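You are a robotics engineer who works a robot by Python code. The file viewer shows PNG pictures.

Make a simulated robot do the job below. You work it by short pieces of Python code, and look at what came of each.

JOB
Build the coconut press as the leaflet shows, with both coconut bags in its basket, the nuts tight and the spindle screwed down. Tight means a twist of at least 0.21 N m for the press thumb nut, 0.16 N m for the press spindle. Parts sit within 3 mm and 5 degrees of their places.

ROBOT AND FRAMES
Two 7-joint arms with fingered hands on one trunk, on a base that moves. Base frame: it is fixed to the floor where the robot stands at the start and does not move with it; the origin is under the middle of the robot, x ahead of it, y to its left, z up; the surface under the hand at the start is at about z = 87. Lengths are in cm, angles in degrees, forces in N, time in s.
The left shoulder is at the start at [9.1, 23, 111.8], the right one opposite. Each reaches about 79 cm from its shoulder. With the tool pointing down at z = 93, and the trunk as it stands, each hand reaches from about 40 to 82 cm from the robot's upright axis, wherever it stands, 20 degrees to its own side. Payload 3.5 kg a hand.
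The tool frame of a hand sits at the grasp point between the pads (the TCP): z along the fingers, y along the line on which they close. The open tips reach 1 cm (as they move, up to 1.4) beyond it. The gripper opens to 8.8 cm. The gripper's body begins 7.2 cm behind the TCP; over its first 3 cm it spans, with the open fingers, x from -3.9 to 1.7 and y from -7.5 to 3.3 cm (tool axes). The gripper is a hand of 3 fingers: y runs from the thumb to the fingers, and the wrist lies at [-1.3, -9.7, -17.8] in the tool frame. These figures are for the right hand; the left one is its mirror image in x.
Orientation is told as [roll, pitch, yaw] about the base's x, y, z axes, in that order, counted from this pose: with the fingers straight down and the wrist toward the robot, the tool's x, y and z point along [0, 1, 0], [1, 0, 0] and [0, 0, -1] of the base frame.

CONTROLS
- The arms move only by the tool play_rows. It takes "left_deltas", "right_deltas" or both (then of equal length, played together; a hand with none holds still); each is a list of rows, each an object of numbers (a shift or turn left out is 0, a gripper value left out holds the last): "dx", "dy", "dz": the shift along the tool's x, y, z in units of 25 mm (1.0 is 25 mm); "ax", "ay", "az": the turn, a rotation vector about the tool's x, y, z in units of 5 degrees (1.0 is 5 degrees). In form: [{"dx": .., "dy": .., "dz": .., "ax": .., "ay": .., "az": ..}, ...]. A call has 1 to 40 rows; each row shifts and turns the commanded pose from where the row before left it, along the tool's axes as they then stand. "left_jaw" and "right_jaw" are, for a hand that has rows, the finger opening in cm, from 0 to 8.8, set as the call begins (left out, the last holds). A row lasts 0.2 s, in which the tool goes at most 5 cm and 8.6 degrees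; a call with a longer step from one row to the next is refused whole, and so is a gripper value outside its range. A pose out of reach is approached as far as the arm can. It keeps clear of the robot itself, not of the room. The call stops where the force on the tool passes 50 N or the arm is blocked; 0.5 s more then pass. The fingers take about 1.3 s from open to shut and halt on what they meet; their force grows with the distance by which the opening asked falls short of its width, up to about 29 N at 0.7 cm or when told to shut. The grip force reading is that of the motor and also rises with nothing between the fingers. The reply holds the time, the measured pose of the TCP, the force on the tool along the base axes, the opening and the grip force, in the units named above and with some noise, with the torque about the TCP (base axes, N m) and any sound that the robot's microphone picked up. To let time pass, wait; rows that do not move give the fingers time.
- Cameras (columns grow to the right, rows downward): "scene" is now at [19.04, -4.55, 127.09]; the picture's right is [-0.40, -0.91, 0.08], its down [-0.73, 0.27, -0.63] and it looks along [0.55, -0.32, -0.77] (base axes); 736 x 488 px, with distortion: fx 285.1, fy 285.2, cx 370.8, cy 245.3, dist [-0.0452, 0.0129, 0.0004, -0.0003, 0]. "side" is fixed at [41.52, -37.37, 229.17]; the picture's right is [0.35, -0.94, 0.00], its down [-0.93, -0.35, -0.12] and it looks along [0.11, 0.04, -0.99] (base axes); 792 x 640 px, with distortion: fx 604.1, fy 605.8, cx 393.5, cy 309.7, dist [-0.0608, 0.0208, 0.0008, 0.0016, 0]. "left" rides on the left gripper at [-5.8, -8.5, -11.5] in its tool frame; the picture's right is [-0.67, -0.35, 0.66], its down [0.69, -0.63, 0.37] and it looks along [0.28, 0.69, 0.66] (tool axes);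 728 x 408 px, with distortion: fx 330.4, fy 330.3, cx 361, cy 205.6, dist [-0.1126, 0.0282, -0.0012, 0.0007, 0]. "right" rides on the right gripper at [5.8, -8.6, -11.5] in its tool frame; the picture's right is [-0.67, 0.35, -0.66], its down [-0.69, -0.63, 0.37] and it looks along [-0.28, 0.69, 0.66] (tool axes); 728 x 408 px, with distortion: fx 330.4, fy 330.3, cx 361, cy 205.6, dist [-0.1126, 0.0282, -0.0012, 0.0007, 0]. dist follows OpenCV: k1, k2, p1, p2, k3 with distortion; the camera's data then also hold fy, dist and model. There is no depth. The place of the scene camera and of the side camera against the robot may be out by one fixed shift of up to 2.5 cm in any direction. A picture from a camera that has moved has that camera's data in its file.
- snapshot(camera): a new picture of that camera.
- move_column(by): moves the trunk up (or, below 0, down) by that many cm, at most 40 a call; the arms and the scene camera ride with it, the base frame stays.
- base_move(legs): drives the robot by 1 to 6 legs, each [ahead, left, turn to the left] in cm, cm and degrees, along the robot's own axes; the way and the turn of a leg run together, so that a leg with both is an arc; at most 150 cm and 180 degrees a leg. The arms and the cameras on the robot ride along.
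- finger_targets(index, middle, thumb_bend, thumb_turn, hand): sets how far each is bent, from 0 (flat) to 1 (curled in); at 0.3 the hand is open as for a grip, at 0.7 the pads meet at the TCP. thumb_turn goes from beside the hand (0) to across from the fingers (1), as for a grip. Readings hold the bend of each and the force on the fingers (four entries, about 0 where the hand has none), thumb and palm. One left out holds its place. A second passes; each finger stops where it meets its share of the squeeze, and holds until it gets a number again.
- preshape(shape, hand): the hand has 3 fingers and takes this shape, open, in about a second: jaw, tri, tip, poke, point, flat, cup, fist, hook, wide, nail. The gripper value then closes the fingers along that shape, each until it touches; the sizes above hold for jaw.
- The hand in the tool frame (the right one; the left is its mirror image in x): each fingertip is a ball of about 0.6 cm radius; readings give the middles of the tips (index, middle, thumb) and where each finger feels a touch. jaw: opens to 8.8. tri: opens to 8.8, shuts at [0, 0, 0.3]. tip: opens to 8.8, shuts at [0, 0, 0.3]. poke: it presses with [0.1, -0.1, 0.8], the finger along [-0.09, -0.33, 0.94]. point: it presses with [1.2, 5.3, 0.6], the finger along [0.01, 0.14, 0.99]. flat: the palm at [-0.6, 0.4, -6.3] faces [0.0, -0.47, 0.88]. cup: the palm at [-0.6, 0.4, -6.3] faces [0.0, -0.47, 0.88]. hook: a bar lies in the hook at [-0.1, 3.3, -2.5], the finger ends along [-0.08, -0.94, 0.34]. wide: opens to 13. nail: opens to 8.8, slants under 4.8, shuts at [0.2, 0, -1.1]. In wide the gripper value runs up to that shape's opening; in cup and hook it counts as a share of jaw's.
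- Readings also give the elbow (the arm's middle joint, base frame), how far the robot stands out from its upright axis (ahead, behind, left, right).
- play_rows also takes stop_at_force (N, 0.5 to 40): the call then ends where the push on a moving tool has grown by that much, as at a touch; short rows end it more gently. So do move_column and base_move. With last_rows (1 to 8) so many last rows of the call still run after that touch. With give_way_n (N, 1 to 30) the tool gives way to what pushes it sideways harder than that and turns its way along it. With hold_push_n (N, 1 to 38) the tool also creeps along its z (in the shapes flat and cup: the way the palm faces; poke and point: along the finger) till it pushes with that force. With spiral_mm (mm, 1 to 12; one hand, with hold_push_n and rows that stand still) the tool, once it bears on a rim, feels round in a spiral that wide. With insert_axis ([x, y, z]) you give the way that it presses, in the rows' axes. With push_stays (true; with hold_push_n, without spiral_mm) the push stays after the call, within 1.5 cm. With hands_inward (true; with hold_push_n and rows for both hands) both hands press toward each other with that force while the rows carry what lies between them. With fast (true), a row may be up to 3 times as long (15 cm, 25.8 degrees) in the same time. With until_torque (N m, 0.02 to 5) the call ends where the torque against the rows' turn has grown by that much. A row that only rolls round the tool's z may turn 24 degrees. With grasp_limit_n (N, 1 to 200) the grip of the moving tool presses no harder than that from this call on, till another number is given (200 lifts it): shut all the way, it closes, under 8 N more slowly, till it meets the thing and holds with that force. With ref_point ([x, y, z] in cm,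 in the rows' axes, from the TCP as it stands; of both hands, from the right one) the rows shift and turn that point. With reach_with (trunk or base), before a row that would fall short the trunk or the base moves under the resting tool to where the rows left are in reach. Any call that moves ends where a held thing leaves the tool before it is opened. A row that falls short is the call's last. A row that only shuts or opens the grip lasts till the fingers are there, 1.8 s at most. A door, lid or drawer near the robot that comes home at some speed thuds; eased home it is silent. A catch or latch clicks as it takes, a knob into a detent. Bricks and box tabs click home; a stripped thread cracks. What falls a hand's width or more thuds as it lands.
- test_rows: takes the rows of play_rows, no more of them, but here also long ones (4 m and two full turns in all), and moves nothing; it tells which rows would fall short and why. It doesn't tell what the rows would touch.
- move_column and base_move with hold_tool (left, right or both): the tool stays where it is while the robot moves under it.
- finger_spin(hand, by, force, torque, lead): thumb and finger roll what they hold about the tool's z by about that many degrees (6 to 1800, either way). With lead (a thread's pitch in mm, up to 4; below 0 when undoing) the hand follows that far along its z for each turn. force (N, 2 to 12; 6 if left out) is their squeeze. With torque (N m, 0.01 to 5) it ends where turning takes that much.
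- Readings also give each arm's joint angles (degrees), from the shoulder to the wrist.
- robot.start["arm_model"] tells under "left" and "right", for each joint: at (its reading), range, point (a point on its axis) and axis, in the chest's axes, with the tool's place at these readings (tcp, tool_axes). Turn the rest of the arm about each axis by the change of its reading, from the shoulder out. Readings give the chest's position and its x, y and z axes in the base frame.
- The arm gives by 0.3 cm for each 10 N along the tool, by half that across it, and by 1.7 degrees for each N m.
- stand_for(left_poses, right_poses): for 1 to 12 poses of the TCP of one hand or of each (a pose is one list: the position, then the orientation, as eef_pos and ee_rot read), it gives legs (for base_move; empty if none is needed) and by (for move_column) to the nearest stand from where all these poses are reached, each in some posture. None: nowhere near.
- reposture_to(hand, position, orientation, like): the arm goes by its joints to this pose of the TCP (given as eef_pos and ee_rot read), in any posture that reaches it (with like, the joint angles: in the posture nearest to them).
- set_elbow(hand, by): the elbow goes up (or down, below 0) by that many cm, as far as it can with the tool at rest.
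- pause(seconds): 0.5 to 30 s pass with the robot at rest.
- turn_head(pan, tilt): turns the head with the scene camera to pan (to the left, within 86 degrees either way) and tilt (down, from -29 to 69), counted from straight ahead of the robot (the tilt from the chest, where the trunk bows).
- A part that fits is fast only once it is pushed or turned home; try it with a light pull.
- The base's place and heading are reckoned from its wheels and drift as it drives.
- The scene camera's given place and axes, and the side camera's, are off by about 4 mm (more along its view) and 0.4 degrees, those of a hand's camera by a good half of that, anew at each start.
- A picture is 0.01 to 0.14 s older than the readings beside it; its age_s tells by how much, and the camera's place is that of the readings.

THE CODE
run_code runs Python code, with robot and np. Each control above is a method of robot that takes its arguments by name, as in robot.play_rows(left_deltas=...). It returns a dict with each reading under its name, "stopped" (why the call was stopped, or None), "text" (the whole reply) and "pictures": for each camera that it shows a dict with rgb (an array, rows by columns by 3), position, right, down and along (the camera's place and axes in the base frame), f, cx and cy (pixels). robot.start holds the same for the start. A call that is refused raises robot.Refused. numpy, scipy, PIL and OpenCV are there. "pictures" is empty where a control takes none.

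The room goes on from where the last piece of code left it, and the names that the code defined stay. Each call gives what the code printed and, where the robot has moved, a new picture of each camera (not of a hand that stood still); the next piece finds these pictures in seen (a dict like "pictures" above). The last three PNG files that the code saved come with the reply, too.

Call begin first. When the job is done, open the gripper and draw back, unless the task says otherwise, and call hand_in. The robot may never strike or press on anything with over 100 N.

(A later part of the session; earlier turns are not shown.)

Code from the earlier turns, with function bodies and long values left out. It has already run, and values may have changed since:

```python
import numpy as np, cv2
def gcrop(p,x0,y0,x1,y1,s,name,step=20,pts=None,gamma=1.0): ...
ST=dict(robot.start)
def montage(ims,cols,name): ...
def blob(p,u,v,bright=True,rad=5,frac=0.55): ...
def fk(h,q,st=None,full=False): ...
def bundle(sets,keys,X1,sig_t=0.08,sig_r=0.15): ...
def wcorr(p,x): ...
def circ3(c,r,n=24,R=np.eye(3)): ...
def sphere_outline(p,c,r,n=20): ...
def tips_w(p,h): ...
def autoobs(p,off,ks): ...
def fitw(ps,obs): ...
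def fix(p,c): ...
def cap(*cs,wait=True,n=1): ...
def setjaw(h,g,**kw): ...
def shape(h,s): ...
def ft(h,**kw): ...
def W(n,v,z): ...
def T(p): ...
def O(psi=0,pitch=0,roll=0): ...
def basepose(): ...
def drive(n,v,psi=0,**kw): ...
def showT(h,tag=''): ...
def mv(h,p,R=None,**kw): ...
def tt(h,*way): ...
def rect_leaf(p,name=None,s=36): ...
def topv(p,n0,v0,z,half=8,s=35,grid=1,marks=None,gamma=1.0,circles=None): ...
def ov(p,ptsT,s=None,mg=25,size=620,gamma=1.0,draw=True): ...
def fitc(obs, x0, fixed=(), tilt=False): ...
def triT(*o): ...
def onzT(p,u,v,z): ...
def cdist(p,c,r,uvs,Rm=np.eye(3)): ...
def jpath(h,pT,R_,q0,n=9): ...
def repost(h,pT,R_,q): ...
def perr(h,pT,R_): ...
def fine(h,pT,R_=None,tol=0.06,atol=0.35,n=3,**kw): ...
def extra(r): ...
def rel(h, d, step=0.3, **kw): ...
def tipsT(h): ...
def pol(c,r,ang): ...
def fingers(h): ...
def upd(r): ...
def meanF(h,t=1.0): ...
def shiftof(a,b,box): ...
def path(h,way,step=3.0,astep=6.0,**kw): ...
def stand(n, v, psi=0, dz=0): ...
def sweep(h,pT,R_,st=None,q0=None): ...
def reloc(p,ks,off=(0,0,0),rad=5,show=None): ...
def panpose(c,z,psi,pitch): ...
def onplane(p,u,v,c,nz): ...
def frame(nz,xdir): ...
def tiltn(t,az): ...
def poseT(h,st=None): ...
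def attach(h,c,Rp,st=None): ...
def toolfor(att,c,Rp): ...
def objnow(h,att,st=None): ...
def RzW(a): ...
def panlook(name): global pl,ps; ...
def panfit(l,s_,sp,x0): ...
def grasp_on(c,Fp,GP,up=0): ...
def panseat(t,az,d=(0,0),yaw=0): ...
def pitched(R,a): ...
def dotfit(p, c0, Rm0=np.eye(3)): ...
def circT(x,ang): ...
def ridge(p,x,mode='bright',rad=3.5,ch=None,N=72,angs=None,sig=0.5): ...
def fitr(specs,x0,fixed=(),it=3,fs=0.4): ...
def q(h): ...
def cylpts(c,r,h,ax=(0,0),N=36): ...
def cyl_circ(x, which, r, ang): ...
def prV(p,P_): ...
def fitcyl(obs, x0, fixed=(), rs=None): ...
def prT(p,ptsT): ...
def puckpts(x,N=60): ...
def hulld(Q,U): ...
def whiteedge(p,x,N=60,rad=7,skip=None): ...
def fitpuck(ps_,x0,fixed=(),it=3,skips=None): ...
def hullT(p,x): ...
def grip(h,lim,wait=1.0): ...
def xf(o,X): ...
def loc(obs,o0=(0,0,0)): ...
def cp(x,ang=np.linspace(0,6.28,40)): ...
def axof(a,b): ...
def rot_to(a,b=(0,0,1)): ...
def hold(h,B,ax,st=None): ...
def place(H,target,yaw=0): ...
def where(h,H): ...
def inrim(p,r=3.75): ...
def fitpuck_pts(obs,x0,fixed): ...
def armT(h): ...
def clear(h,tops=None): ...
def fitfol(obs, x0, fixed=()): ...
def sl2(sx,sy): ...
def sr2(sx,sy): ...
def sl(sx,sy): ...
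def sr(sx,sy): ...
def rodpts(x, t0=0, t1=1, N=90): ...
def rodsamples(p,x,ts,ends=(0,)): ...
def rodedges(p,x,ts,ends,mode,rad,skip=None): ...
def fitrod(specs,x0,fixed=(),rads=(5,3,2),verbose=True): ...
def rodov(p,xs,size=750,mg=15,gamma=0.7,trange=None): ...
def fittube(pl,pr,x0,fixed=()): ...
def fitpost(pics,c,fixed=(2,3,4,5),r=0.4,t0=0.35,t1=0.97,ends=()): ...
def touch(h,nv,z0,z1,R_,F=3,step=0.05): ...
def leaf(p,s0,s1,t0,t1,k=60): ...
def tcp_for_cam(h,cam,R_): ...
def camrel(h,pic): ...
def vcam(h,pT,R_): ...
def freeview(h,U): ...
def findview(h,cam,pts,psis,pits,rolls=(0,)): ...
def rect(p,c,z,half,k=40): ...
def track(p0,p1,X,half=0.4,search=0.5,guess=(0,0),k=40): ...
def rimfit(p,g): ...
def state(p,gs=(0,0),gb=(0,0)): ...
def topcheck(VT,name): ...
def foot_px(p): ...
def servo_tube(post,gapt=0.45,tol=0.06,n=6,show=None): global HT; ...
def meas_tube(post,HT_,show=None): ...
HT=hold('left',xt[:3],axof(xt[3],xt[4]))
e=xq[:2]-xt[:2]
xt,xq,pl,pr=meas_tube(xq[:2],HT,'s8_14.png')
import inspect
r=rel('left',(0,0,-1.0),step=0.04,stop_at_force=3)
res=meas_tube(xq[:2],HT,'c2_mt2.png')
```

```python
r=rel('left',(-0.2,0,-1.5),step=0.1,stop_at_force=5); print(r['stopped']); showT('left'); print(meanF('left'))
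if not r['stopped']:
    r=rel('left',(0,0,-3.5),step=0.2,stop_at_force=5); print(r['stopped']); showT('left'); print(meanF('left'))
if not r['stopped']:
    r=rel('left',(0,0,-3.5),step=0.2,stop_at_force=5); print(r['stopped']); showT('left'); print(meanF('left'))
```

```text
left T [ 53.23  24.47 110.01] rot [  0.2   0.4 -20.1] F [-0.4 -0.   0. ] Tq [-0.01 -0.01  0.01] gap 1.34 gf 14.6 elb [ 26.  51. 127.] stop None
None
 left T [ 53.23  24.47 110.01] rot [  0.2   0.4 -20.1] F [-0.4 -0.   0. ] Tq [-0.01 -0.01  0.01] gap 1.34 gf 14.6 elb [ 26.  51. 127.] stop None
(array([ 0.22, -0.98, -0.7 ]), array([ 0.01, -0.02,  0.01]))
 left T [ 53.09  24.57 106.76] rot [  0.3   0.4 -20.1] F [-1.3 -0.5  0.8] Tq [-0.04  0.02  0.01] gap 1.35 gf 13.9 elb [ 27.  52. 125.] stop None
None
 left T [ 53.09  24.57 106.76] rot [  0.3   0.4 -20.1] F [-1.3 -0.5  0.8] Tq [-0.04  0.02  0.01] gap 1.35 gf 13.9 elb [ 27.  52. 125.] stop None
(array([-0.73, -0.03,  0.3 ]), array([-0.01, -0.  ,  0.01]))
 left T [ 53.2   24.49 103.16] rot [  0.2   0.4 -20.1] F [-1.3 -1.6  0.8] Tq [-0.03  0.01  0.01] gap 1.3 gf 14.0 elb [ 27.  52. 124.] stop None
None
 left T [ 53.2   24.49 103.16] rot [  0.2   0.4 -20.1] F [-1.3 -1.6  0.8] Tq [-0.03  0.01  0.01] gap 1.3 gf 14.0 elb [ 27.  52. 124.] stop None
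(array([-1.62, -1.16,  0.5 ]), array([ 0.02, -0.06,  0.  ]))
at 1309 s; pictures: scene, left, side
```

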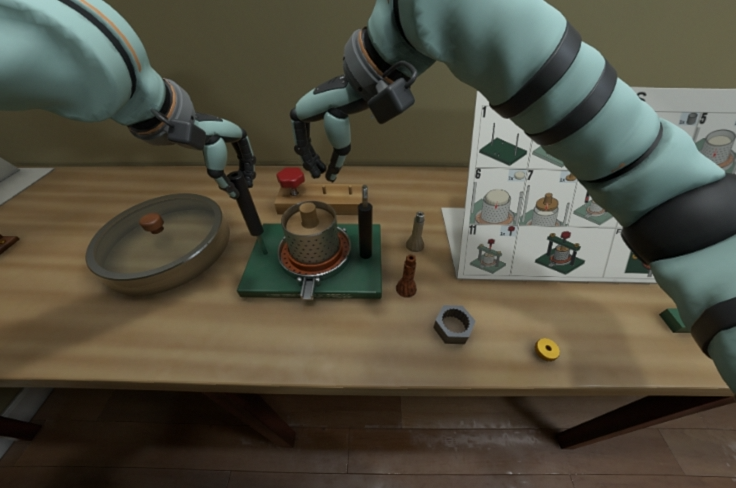

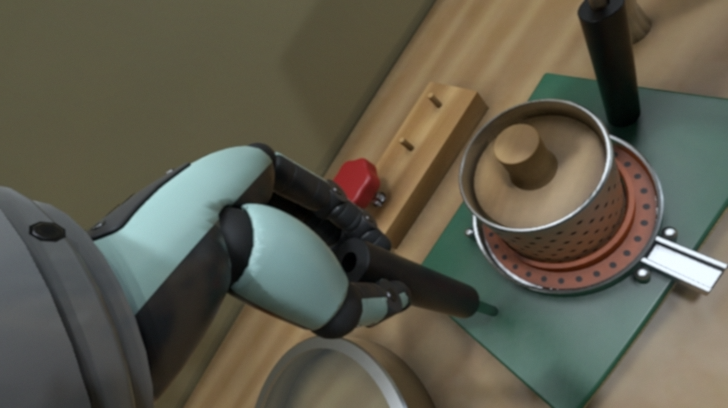

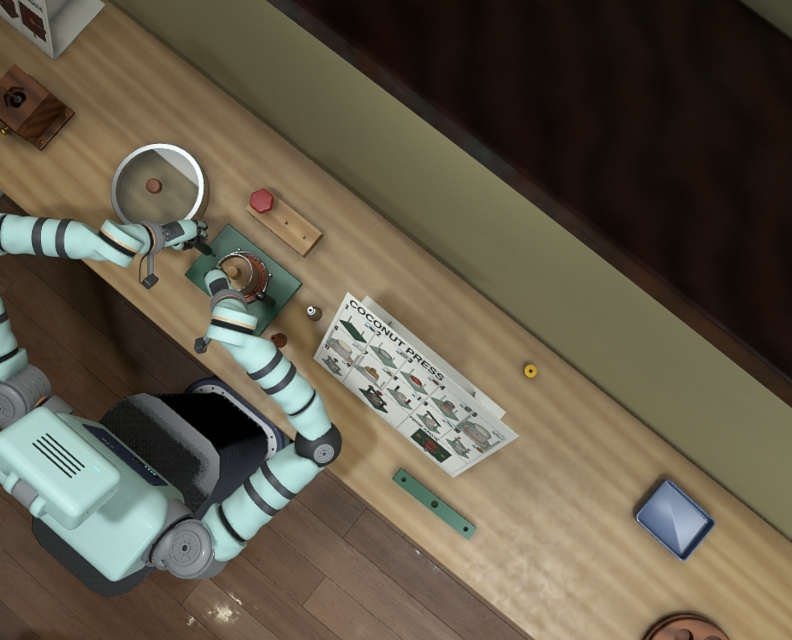

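```python
r=rel('left',(-0.05,-0.04,-3.5),step=0.2,stop_at_force=5); print(meanF('left'))
if not r['stopped']:
    z=poseT('left')[0][2]
    r=rel('left',(0,0,97.6-z),step=0.06,stop_at_force=4); print(meanF('left'))
print(r['stopped'])
```

```text
left T [53.16 24.54 99.76] rot [  0.2   0.3 -20.2] F [ 0.1 -2.6  0.3] Tq [ 0.   -0.04 -0.02] gap 1.32 gf 13.7 elb [ 28.  52. 123.] stop None
(array([-0.61, -1.04, -0.4 ]), array([-0.03, -0.02,  0.  ]))
  >> stopped in row 25 (left hand): the force on the tool changed by as much as was asked; the commanded pose now lies on the row's line, as far along as the tool got
 left T [53.09 24.59 98.52] rot [  0.3   0.5 -20.1] F [-1.  -1.7 -0.8] Tq [-0.04 -0.    0.  ] gap 1.34 gf 14.1 elb [ 28.  52. 123.] stop stopped in row 25 (left hand): the force on the tool changed by as much as was asked; the commanded pose now lies on the row's line, as far along as the tool got
(array([-1.28, -2.52, -0.8 ]), array([-0.04,  0.01,  0.03]))
stopped in row 25 (left hand): the force on the tool changed by as much as was asked; the commanded pose now lies on the row's line, as far along as the tool got
at 1321 s; pictures: scene, left, side
```

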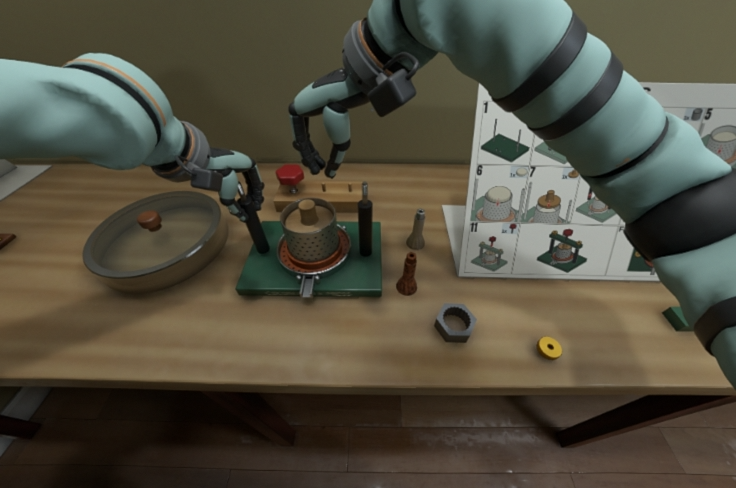

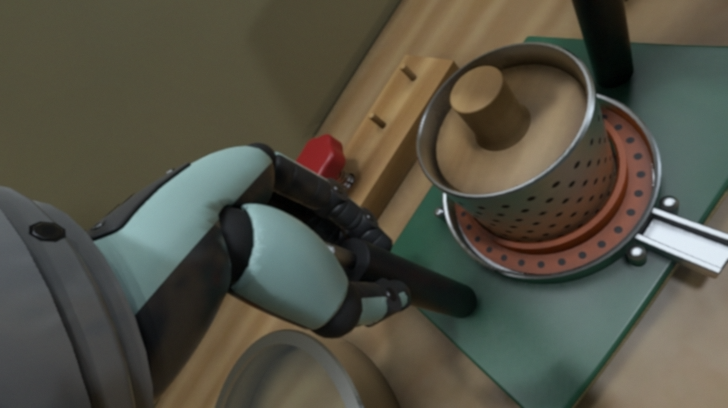

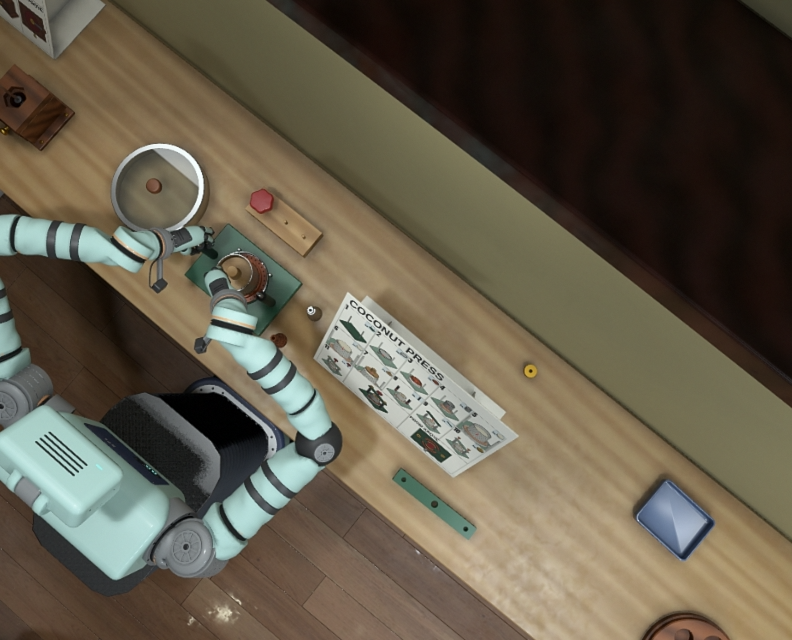

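```python
r=rel('left',(0,-0.05,-0.95),step=0.05,stop_at_force=4.5); print(meanF('left'))
```

```text
>> stopped in row 16 (left hand): the force on the tool changed by as much as was asked; the commanded pose now lies on the row's line, as far along as the tool got
 left T [53.1  24.47 97.96] rot [  0.3   0.3 -20.1] F [ 0.3 -1.9  2.2] Tq [-0.03  0.01  0.01] gap 1.38 gf 13.7 elb [ 28.  52. 123.] stop stopped in row 16 (left hand): the force on the tool changed by as much as was asked; the commanded pose now lies on the row's line, as far along as the tool got
(array([-0.64, -1.89,  1.8 ]), array([-0.01, -0.03, -0.02]))
at 1325 s; pictures: scene, left, side
```

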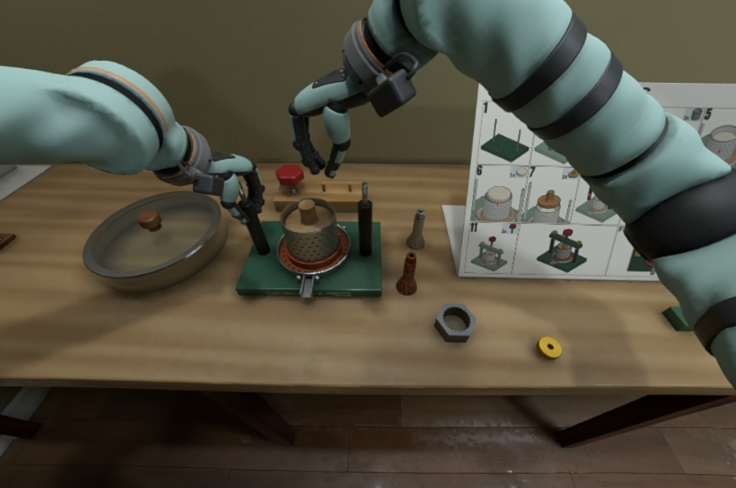

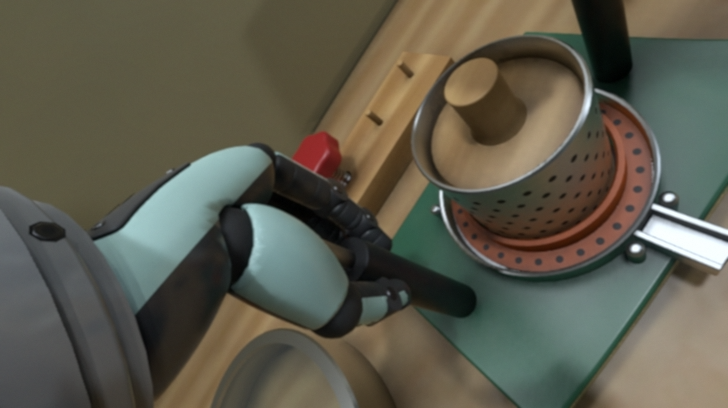

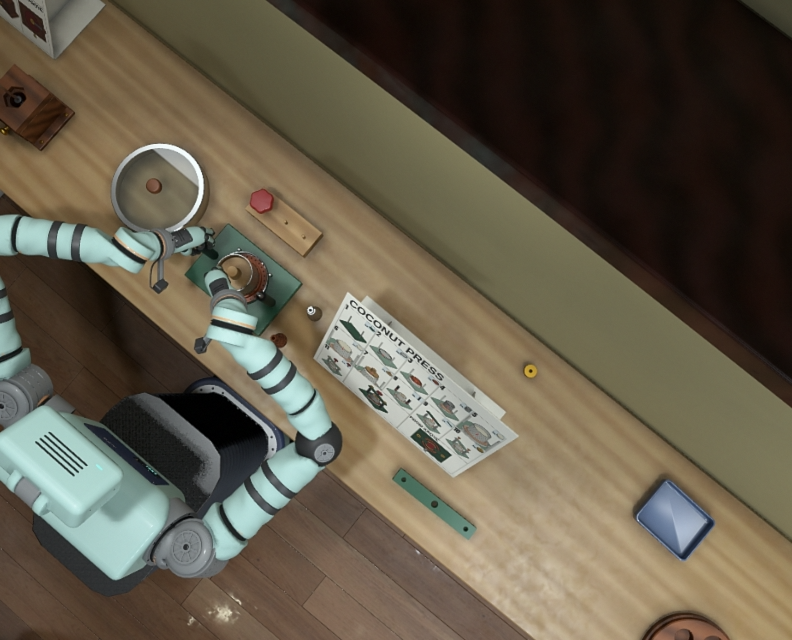

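```python
setjaw('left',4.2); robot.pause(seconds=0.6); 
r=robot.pause(seconds=0.5); upd(r); print(r['left_finger forces'],r['left_finger_gap'])
if max(r['left_finger forces'])<0.8:
    rel('left',(0,0,9),step=0.5,stop_at_force=6)
showT('left')
```

```text
[0.0, 0.0, 0.0, 0.0, 0.0, 0.0] 4.03
 left T [ 53.21  24.45 106.82] rot [  0.3   0.4 -20.1] F [ 0.3  0.4 -0.6] Tq [-0.06 -0.01  0.02] gap 4.03 gf 0.0 elb [ 26.  52. 126.] stop None
 left T [ 53.21  24.45 106.82] rot [  0.3   0.4 -20.1] F [ 0.3  0.4 -0.6] Tq [-0.06 -0.01  0.02] gap 4.03 gf 0.0 elb [ 26.  52. 126.] stop None
at 1332 s; pictures: scene, left, side
```

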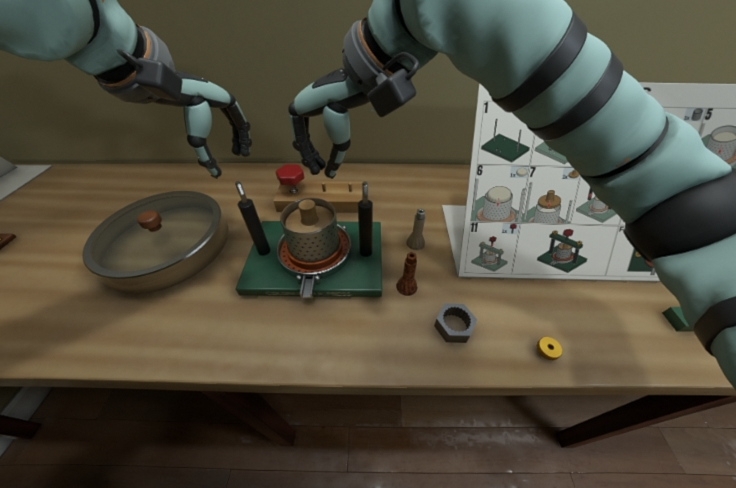

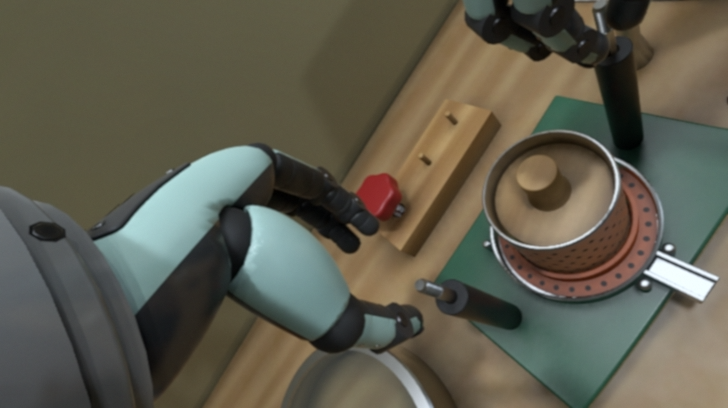

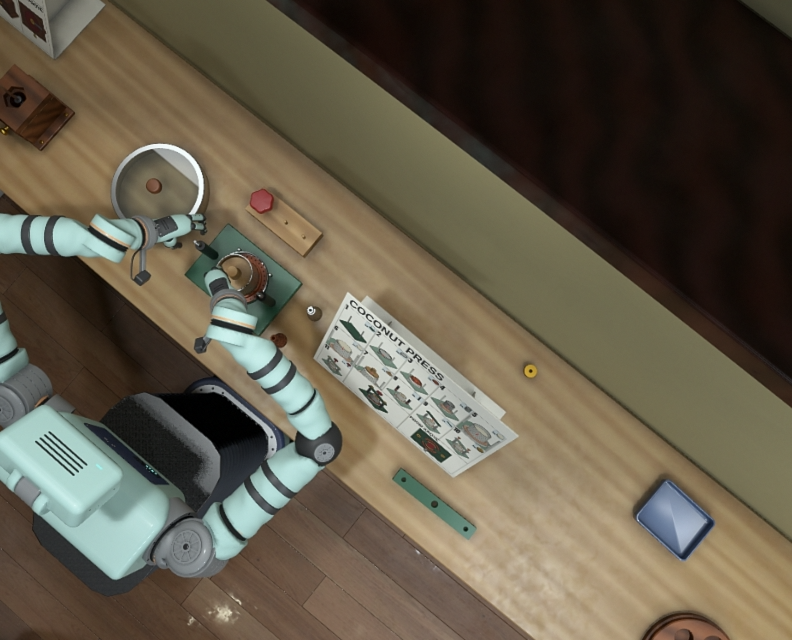

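View /workdir/runs/start0/lf_b.png

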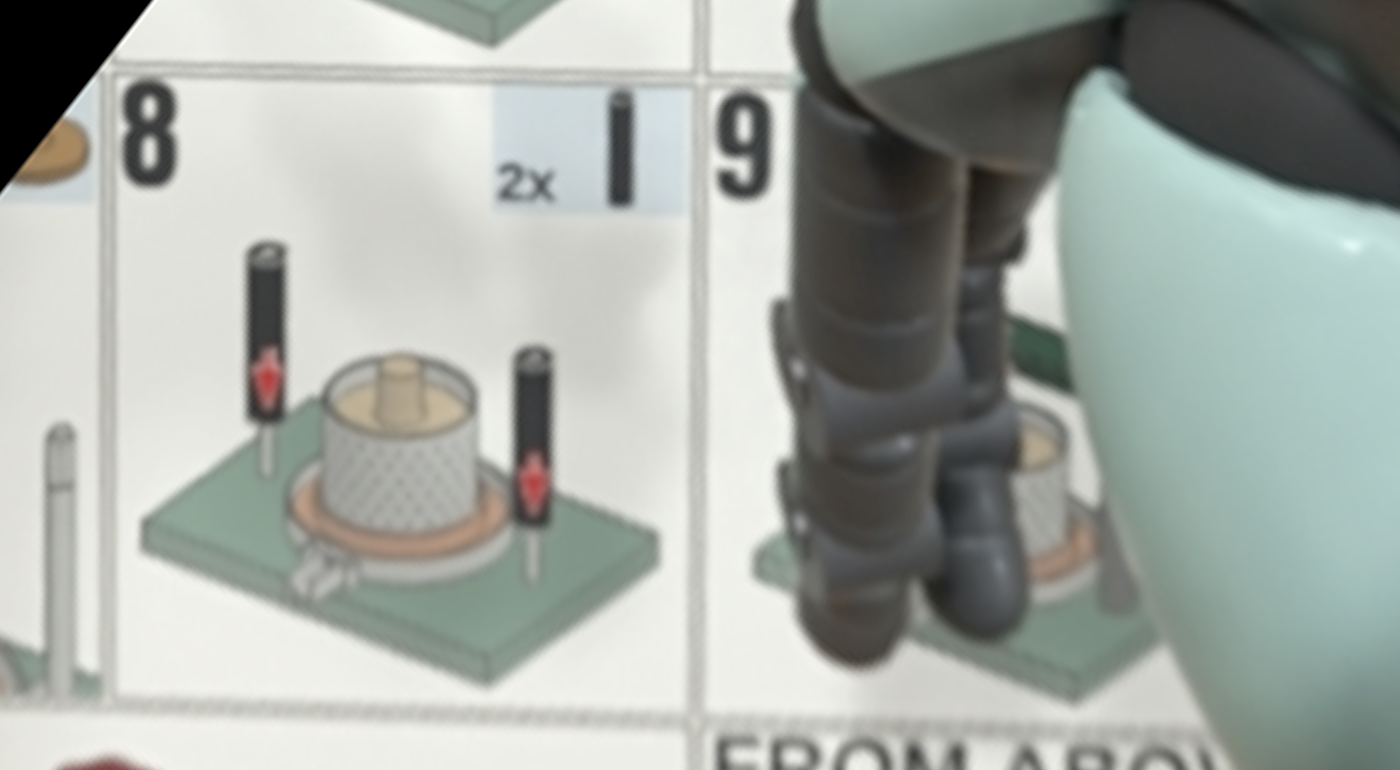

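View /workdir/runs/start0/lf_a.png

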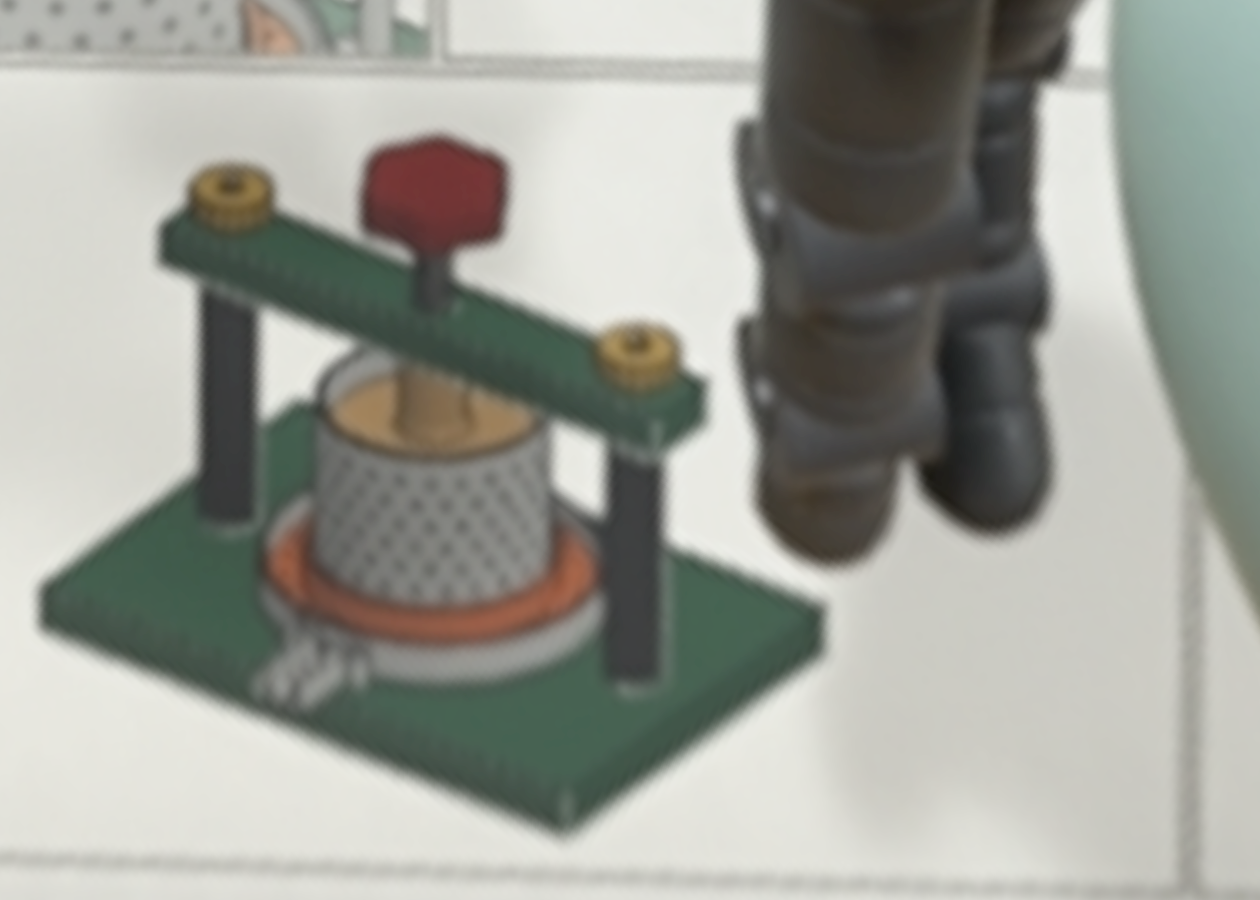

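```python
print(tt('left',((53.2,24.5,113),O(-20)),((39,33,112),O(-10))))
print(tt('right',((49,12,114),O(62,-5)),((39,-10,112),O(10))))
path('left',[((53.2,24.5,113),O(-20)),((39,33,112),O(-10))],step=2.5,astep=5)
path('right',[((49,12,114),O(62,-5)),((39,-10,112),O(10))],step=2.5,astep=5)
print(q('left'),q('right'),basepose(),ST['stands out'])
S8=cap('scene','side',n=3)
```

```text
every row is in reach
every row is in reach
 left T [ 38.99  33.4  112.  ] rot [ -0.   -0.2 -10.1] F [ 0.4 -0.3  0.6] Tq [-0.02  0.03  0.  ] gap 4.03 gf 0.1 elb [ 14.  59. 122.] stop None
 right T [ 38.74 -10.01 111.87] rot [ 0.1  0.3 10. ] F [ 0.4  0.5 -1.3] Tq [ 0.02 -0.03  0.04] gap 0.55 gf 0.0 elb [ 21. -39. 120.] stop None
[146. 106. -96. 134. 128. -94.  80.] [ 105.   82.  -48.  129.  129. -109.   97.] (np.float64(-2.614525010163171), np.float64(9.424901005911481), -3.1999999999999993) [46.6, 25.9, 57.9, 53.4]
at 1339 s; pictures: scene, right, left, side
```

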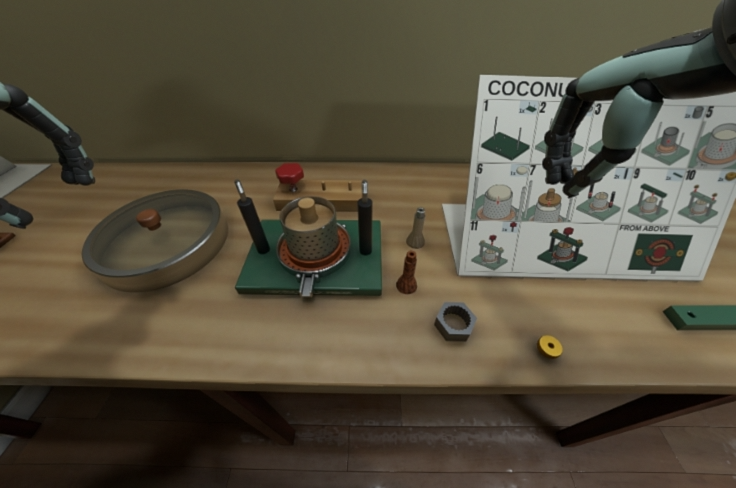

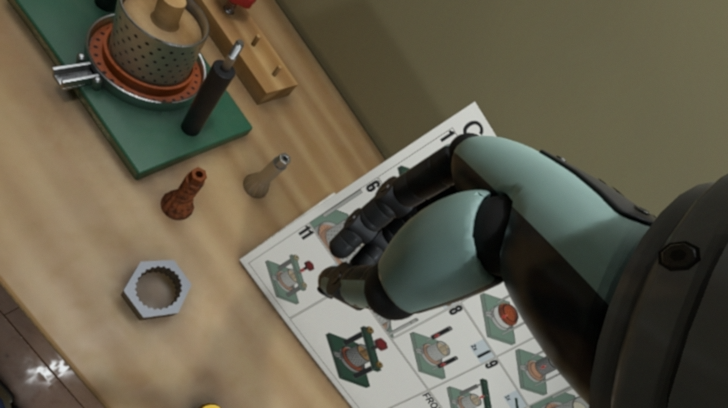

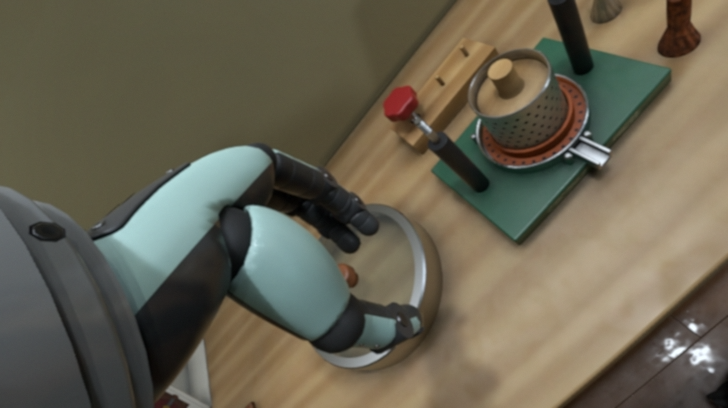

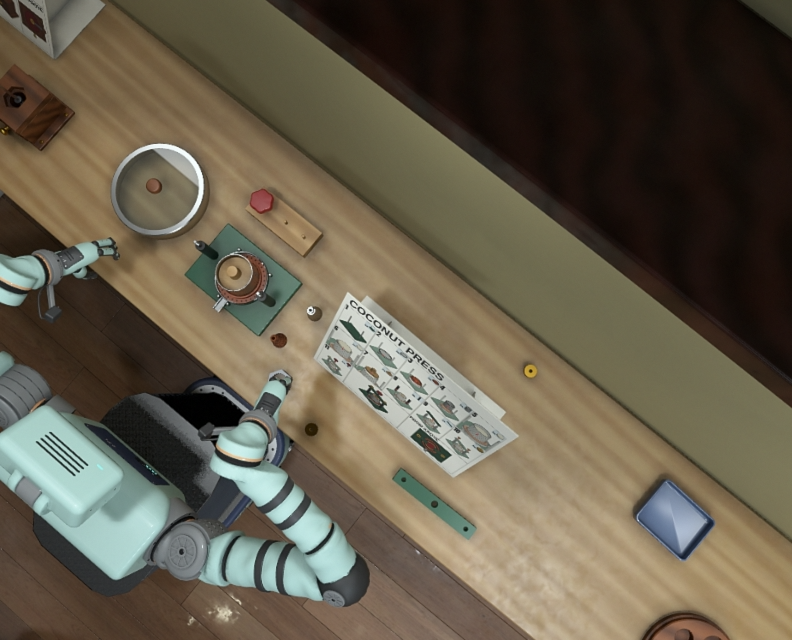

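```python
sc=S8[0]
print([onzT(sc,u,v,88.55) for u,v in [(691.5,315),(668,307),(680,320)]])
drive(-13,-28,-3.4)
upd(robot.turn_head(pan=-15,tilt=40))
sc=cap('scene',n=3); showT('left');showT('right')
```

```text
[array([ 36.67, -41.4 ,  88.55]), array([ 38.19, -38.85,  88.55]), array([ 35.99, -38.96,  88.55])]
base [-12.75 -26.94  -3.9 ] stop None out [46.6, 25.9, 57.8, 53.5]
 left T [ 29.03  -3.6  112.09] rot [  0.    0.  -10.8] F [-0.3  0.9  0.9] Tq [ 0.    0.   -0.01] gap 4.03 gf 0.1 elb [  5.  23. 123.] stop None
 right T [ 28.25 -47.03 112.05] rot [0.1 0.1 9.3] F [-0.5 -0.5  0. ] Tq [-0.   -0.02  0.02] gap 0.55 gf 0.0 elb [ 10. -75. 120.] stop None
at 1343 s; pictures: scene, right, left, side
```

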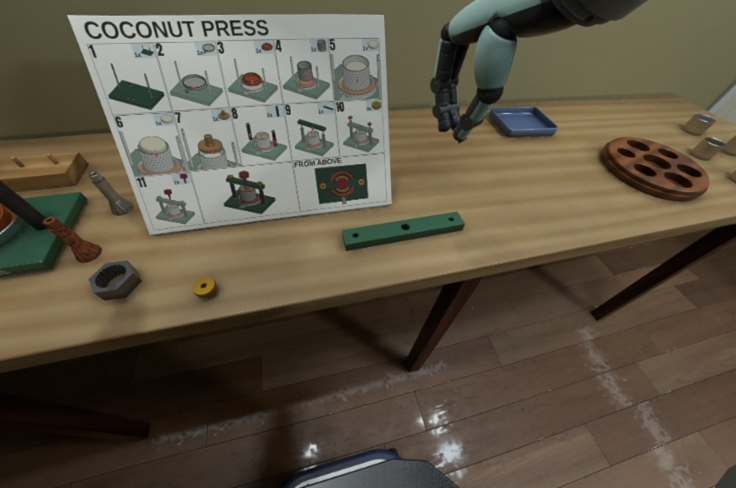

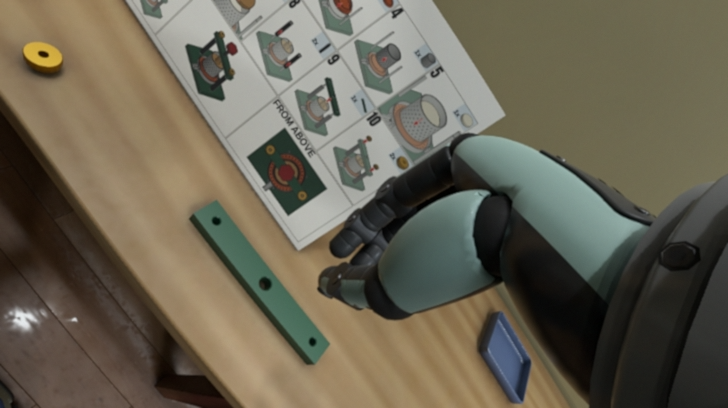

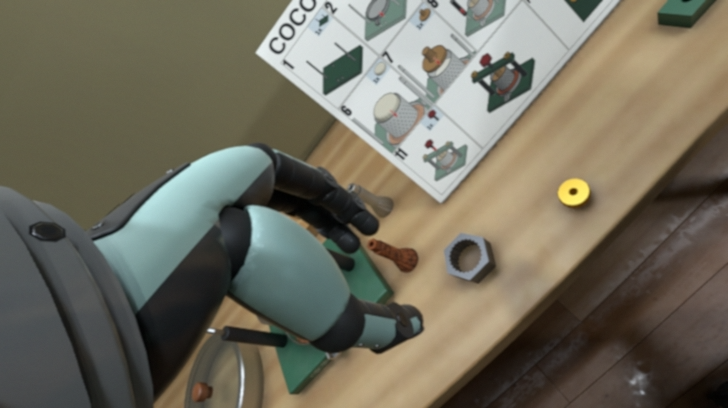

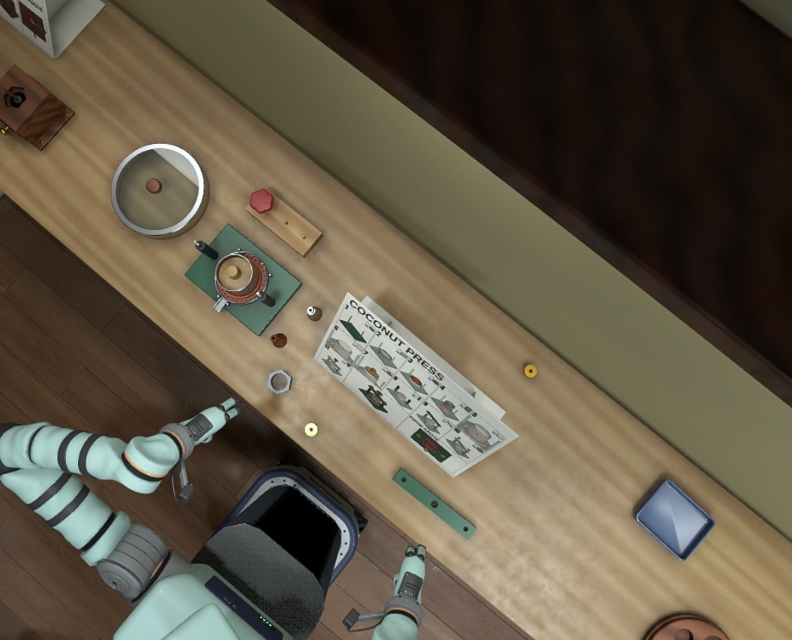

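```python
pr,sc=cap('right','scene',n=4)
hs=[]
for (a,b) in [((216,221),(355,235)),((265,283),(404,226)),((312,342),(451,218))]:
    A=blob(pr,*a,bright=False,rad=7);B=blob(sc,*b,bright=False,rad=4)
    print(np.round(A,1),np.round(B,1),triT((pr,*A),(sc,*B)),onzT(pr,*A,88.55))
montage([gcrop(pr,270,40,430,220,5,None),topv(pr,35.5,-49.5,88.55,half=13,s=34)],2,'cb_1.png')
print(onzT(pr,298,250,87),onzT(sc,391,205,87),onzT(sc,150,234,87))
```

```text
[215.8 220.7] [355.1 235. ] (array([ 36.62, -40.4 ,  89.01]), [0.12, 0.12]) [ 36.97 -40.29  88.55]
[265.4 282.9] [404.9 226.6] (array([ 36.28, -49.19,  88.83]), [0.16, 0.16]) [ 36.55 -49.15  88.55]
[312.  341.4] [450.9 218.9] (array([ 35.73, -57.94,  88.83]), [0.12, 0.12]) [ 35.96 -57.98  88.55]
[ 43.9 -49.5  87. ] [ 43.51 -49.74  87.  ] [47.77 -7.63 87.  ]
at 1344 s; pictures: scene, side, cb_1.png
```

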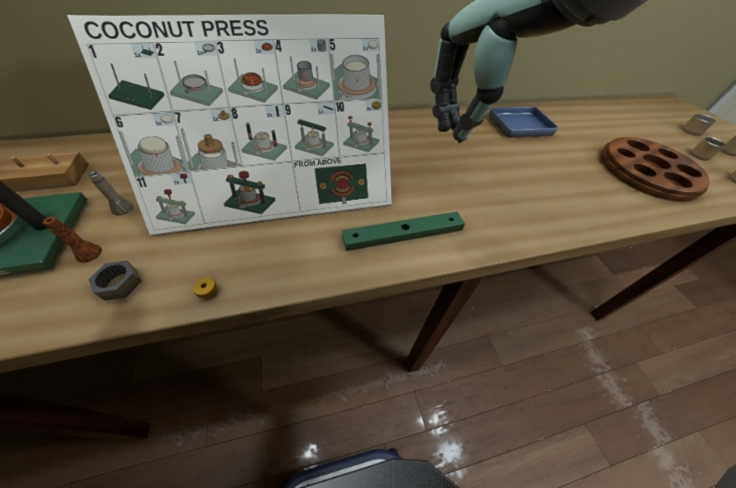

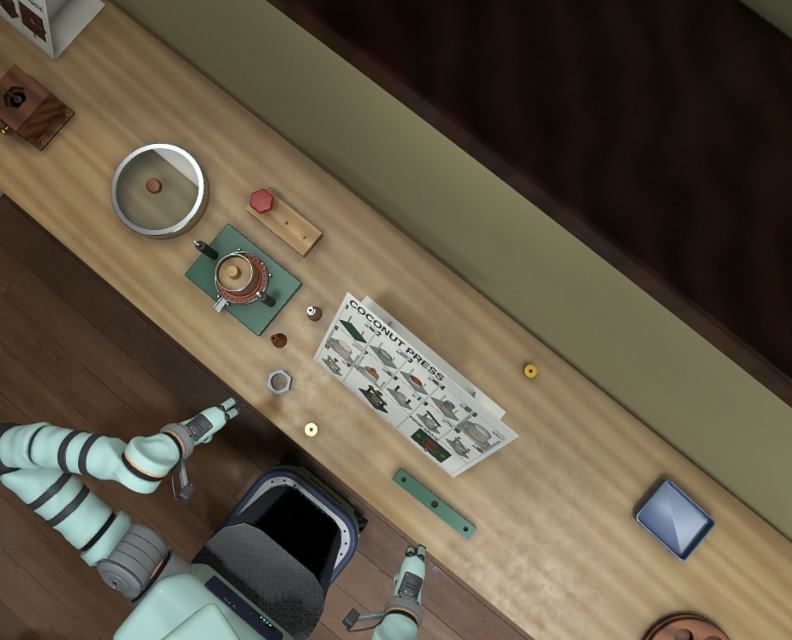

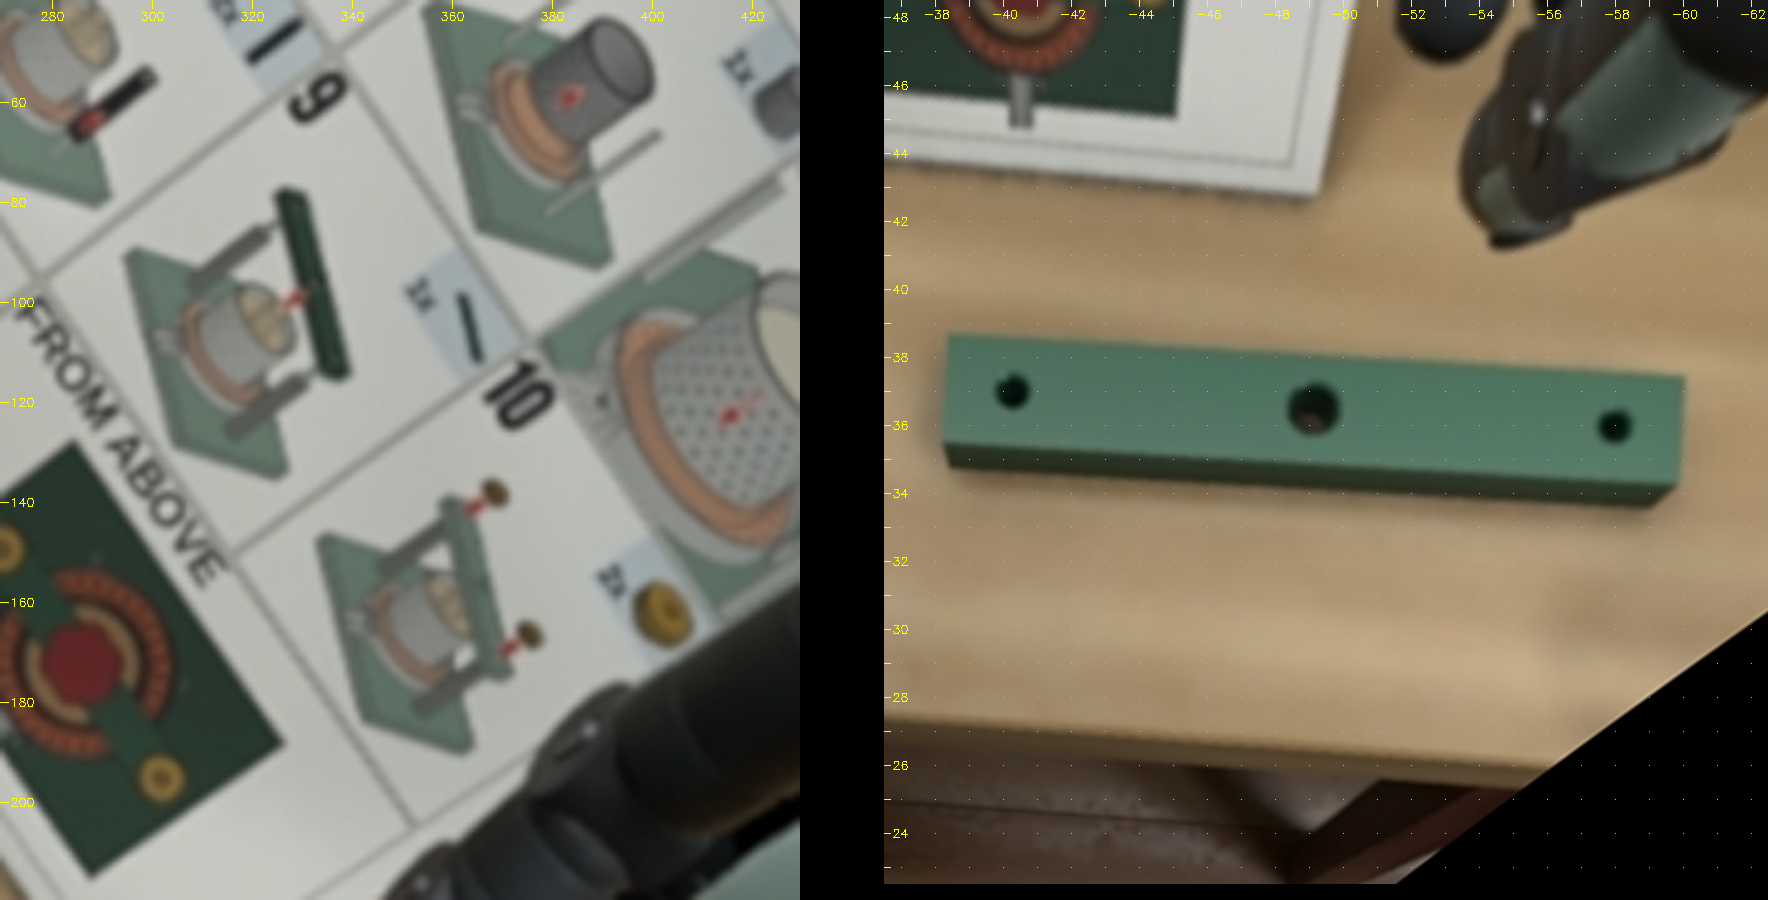

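```python
setjaw('right',5.6)
print(tt('right',((36.5,-49.15,95),O(-3.3)),((36.5,-49.15,88.2),O(-3.3))))
path('right',[((35,-49.15,100),O(-3.3))],step=2.5,astep=5)
fine('right',(36.5,-49.15,92.5),O(-3.3),step=1.5)
pr=cap('right',n=4)
montage([topv(pr,36.5,-49.15,88.55,half=12.5,s=60)[450:1050]],1,'cb_2.png')
```

```text
every row is in reach
 right T [ 34.94 -49.07 100.04] rot [-0.3  0.  -3.3] F [-0.5 -0.8 -0.5] Tq [ 0.03 -0.03  0.02] gap 5.62 gf 0.1 elb [ 13. -75. 115.] stop None
 right T [ 36.45 -49.19  92.7 ] rot [ 0.1  0.  -3.2] F [-0.4 -0.4  0.2] Tq [-0.01  0.03 -0.01] gap 5.62 gf 0.0 elb [ 13. -75. 110.] stop None
at 1350 s; pictures: scene, right, side, cb_2.png
```

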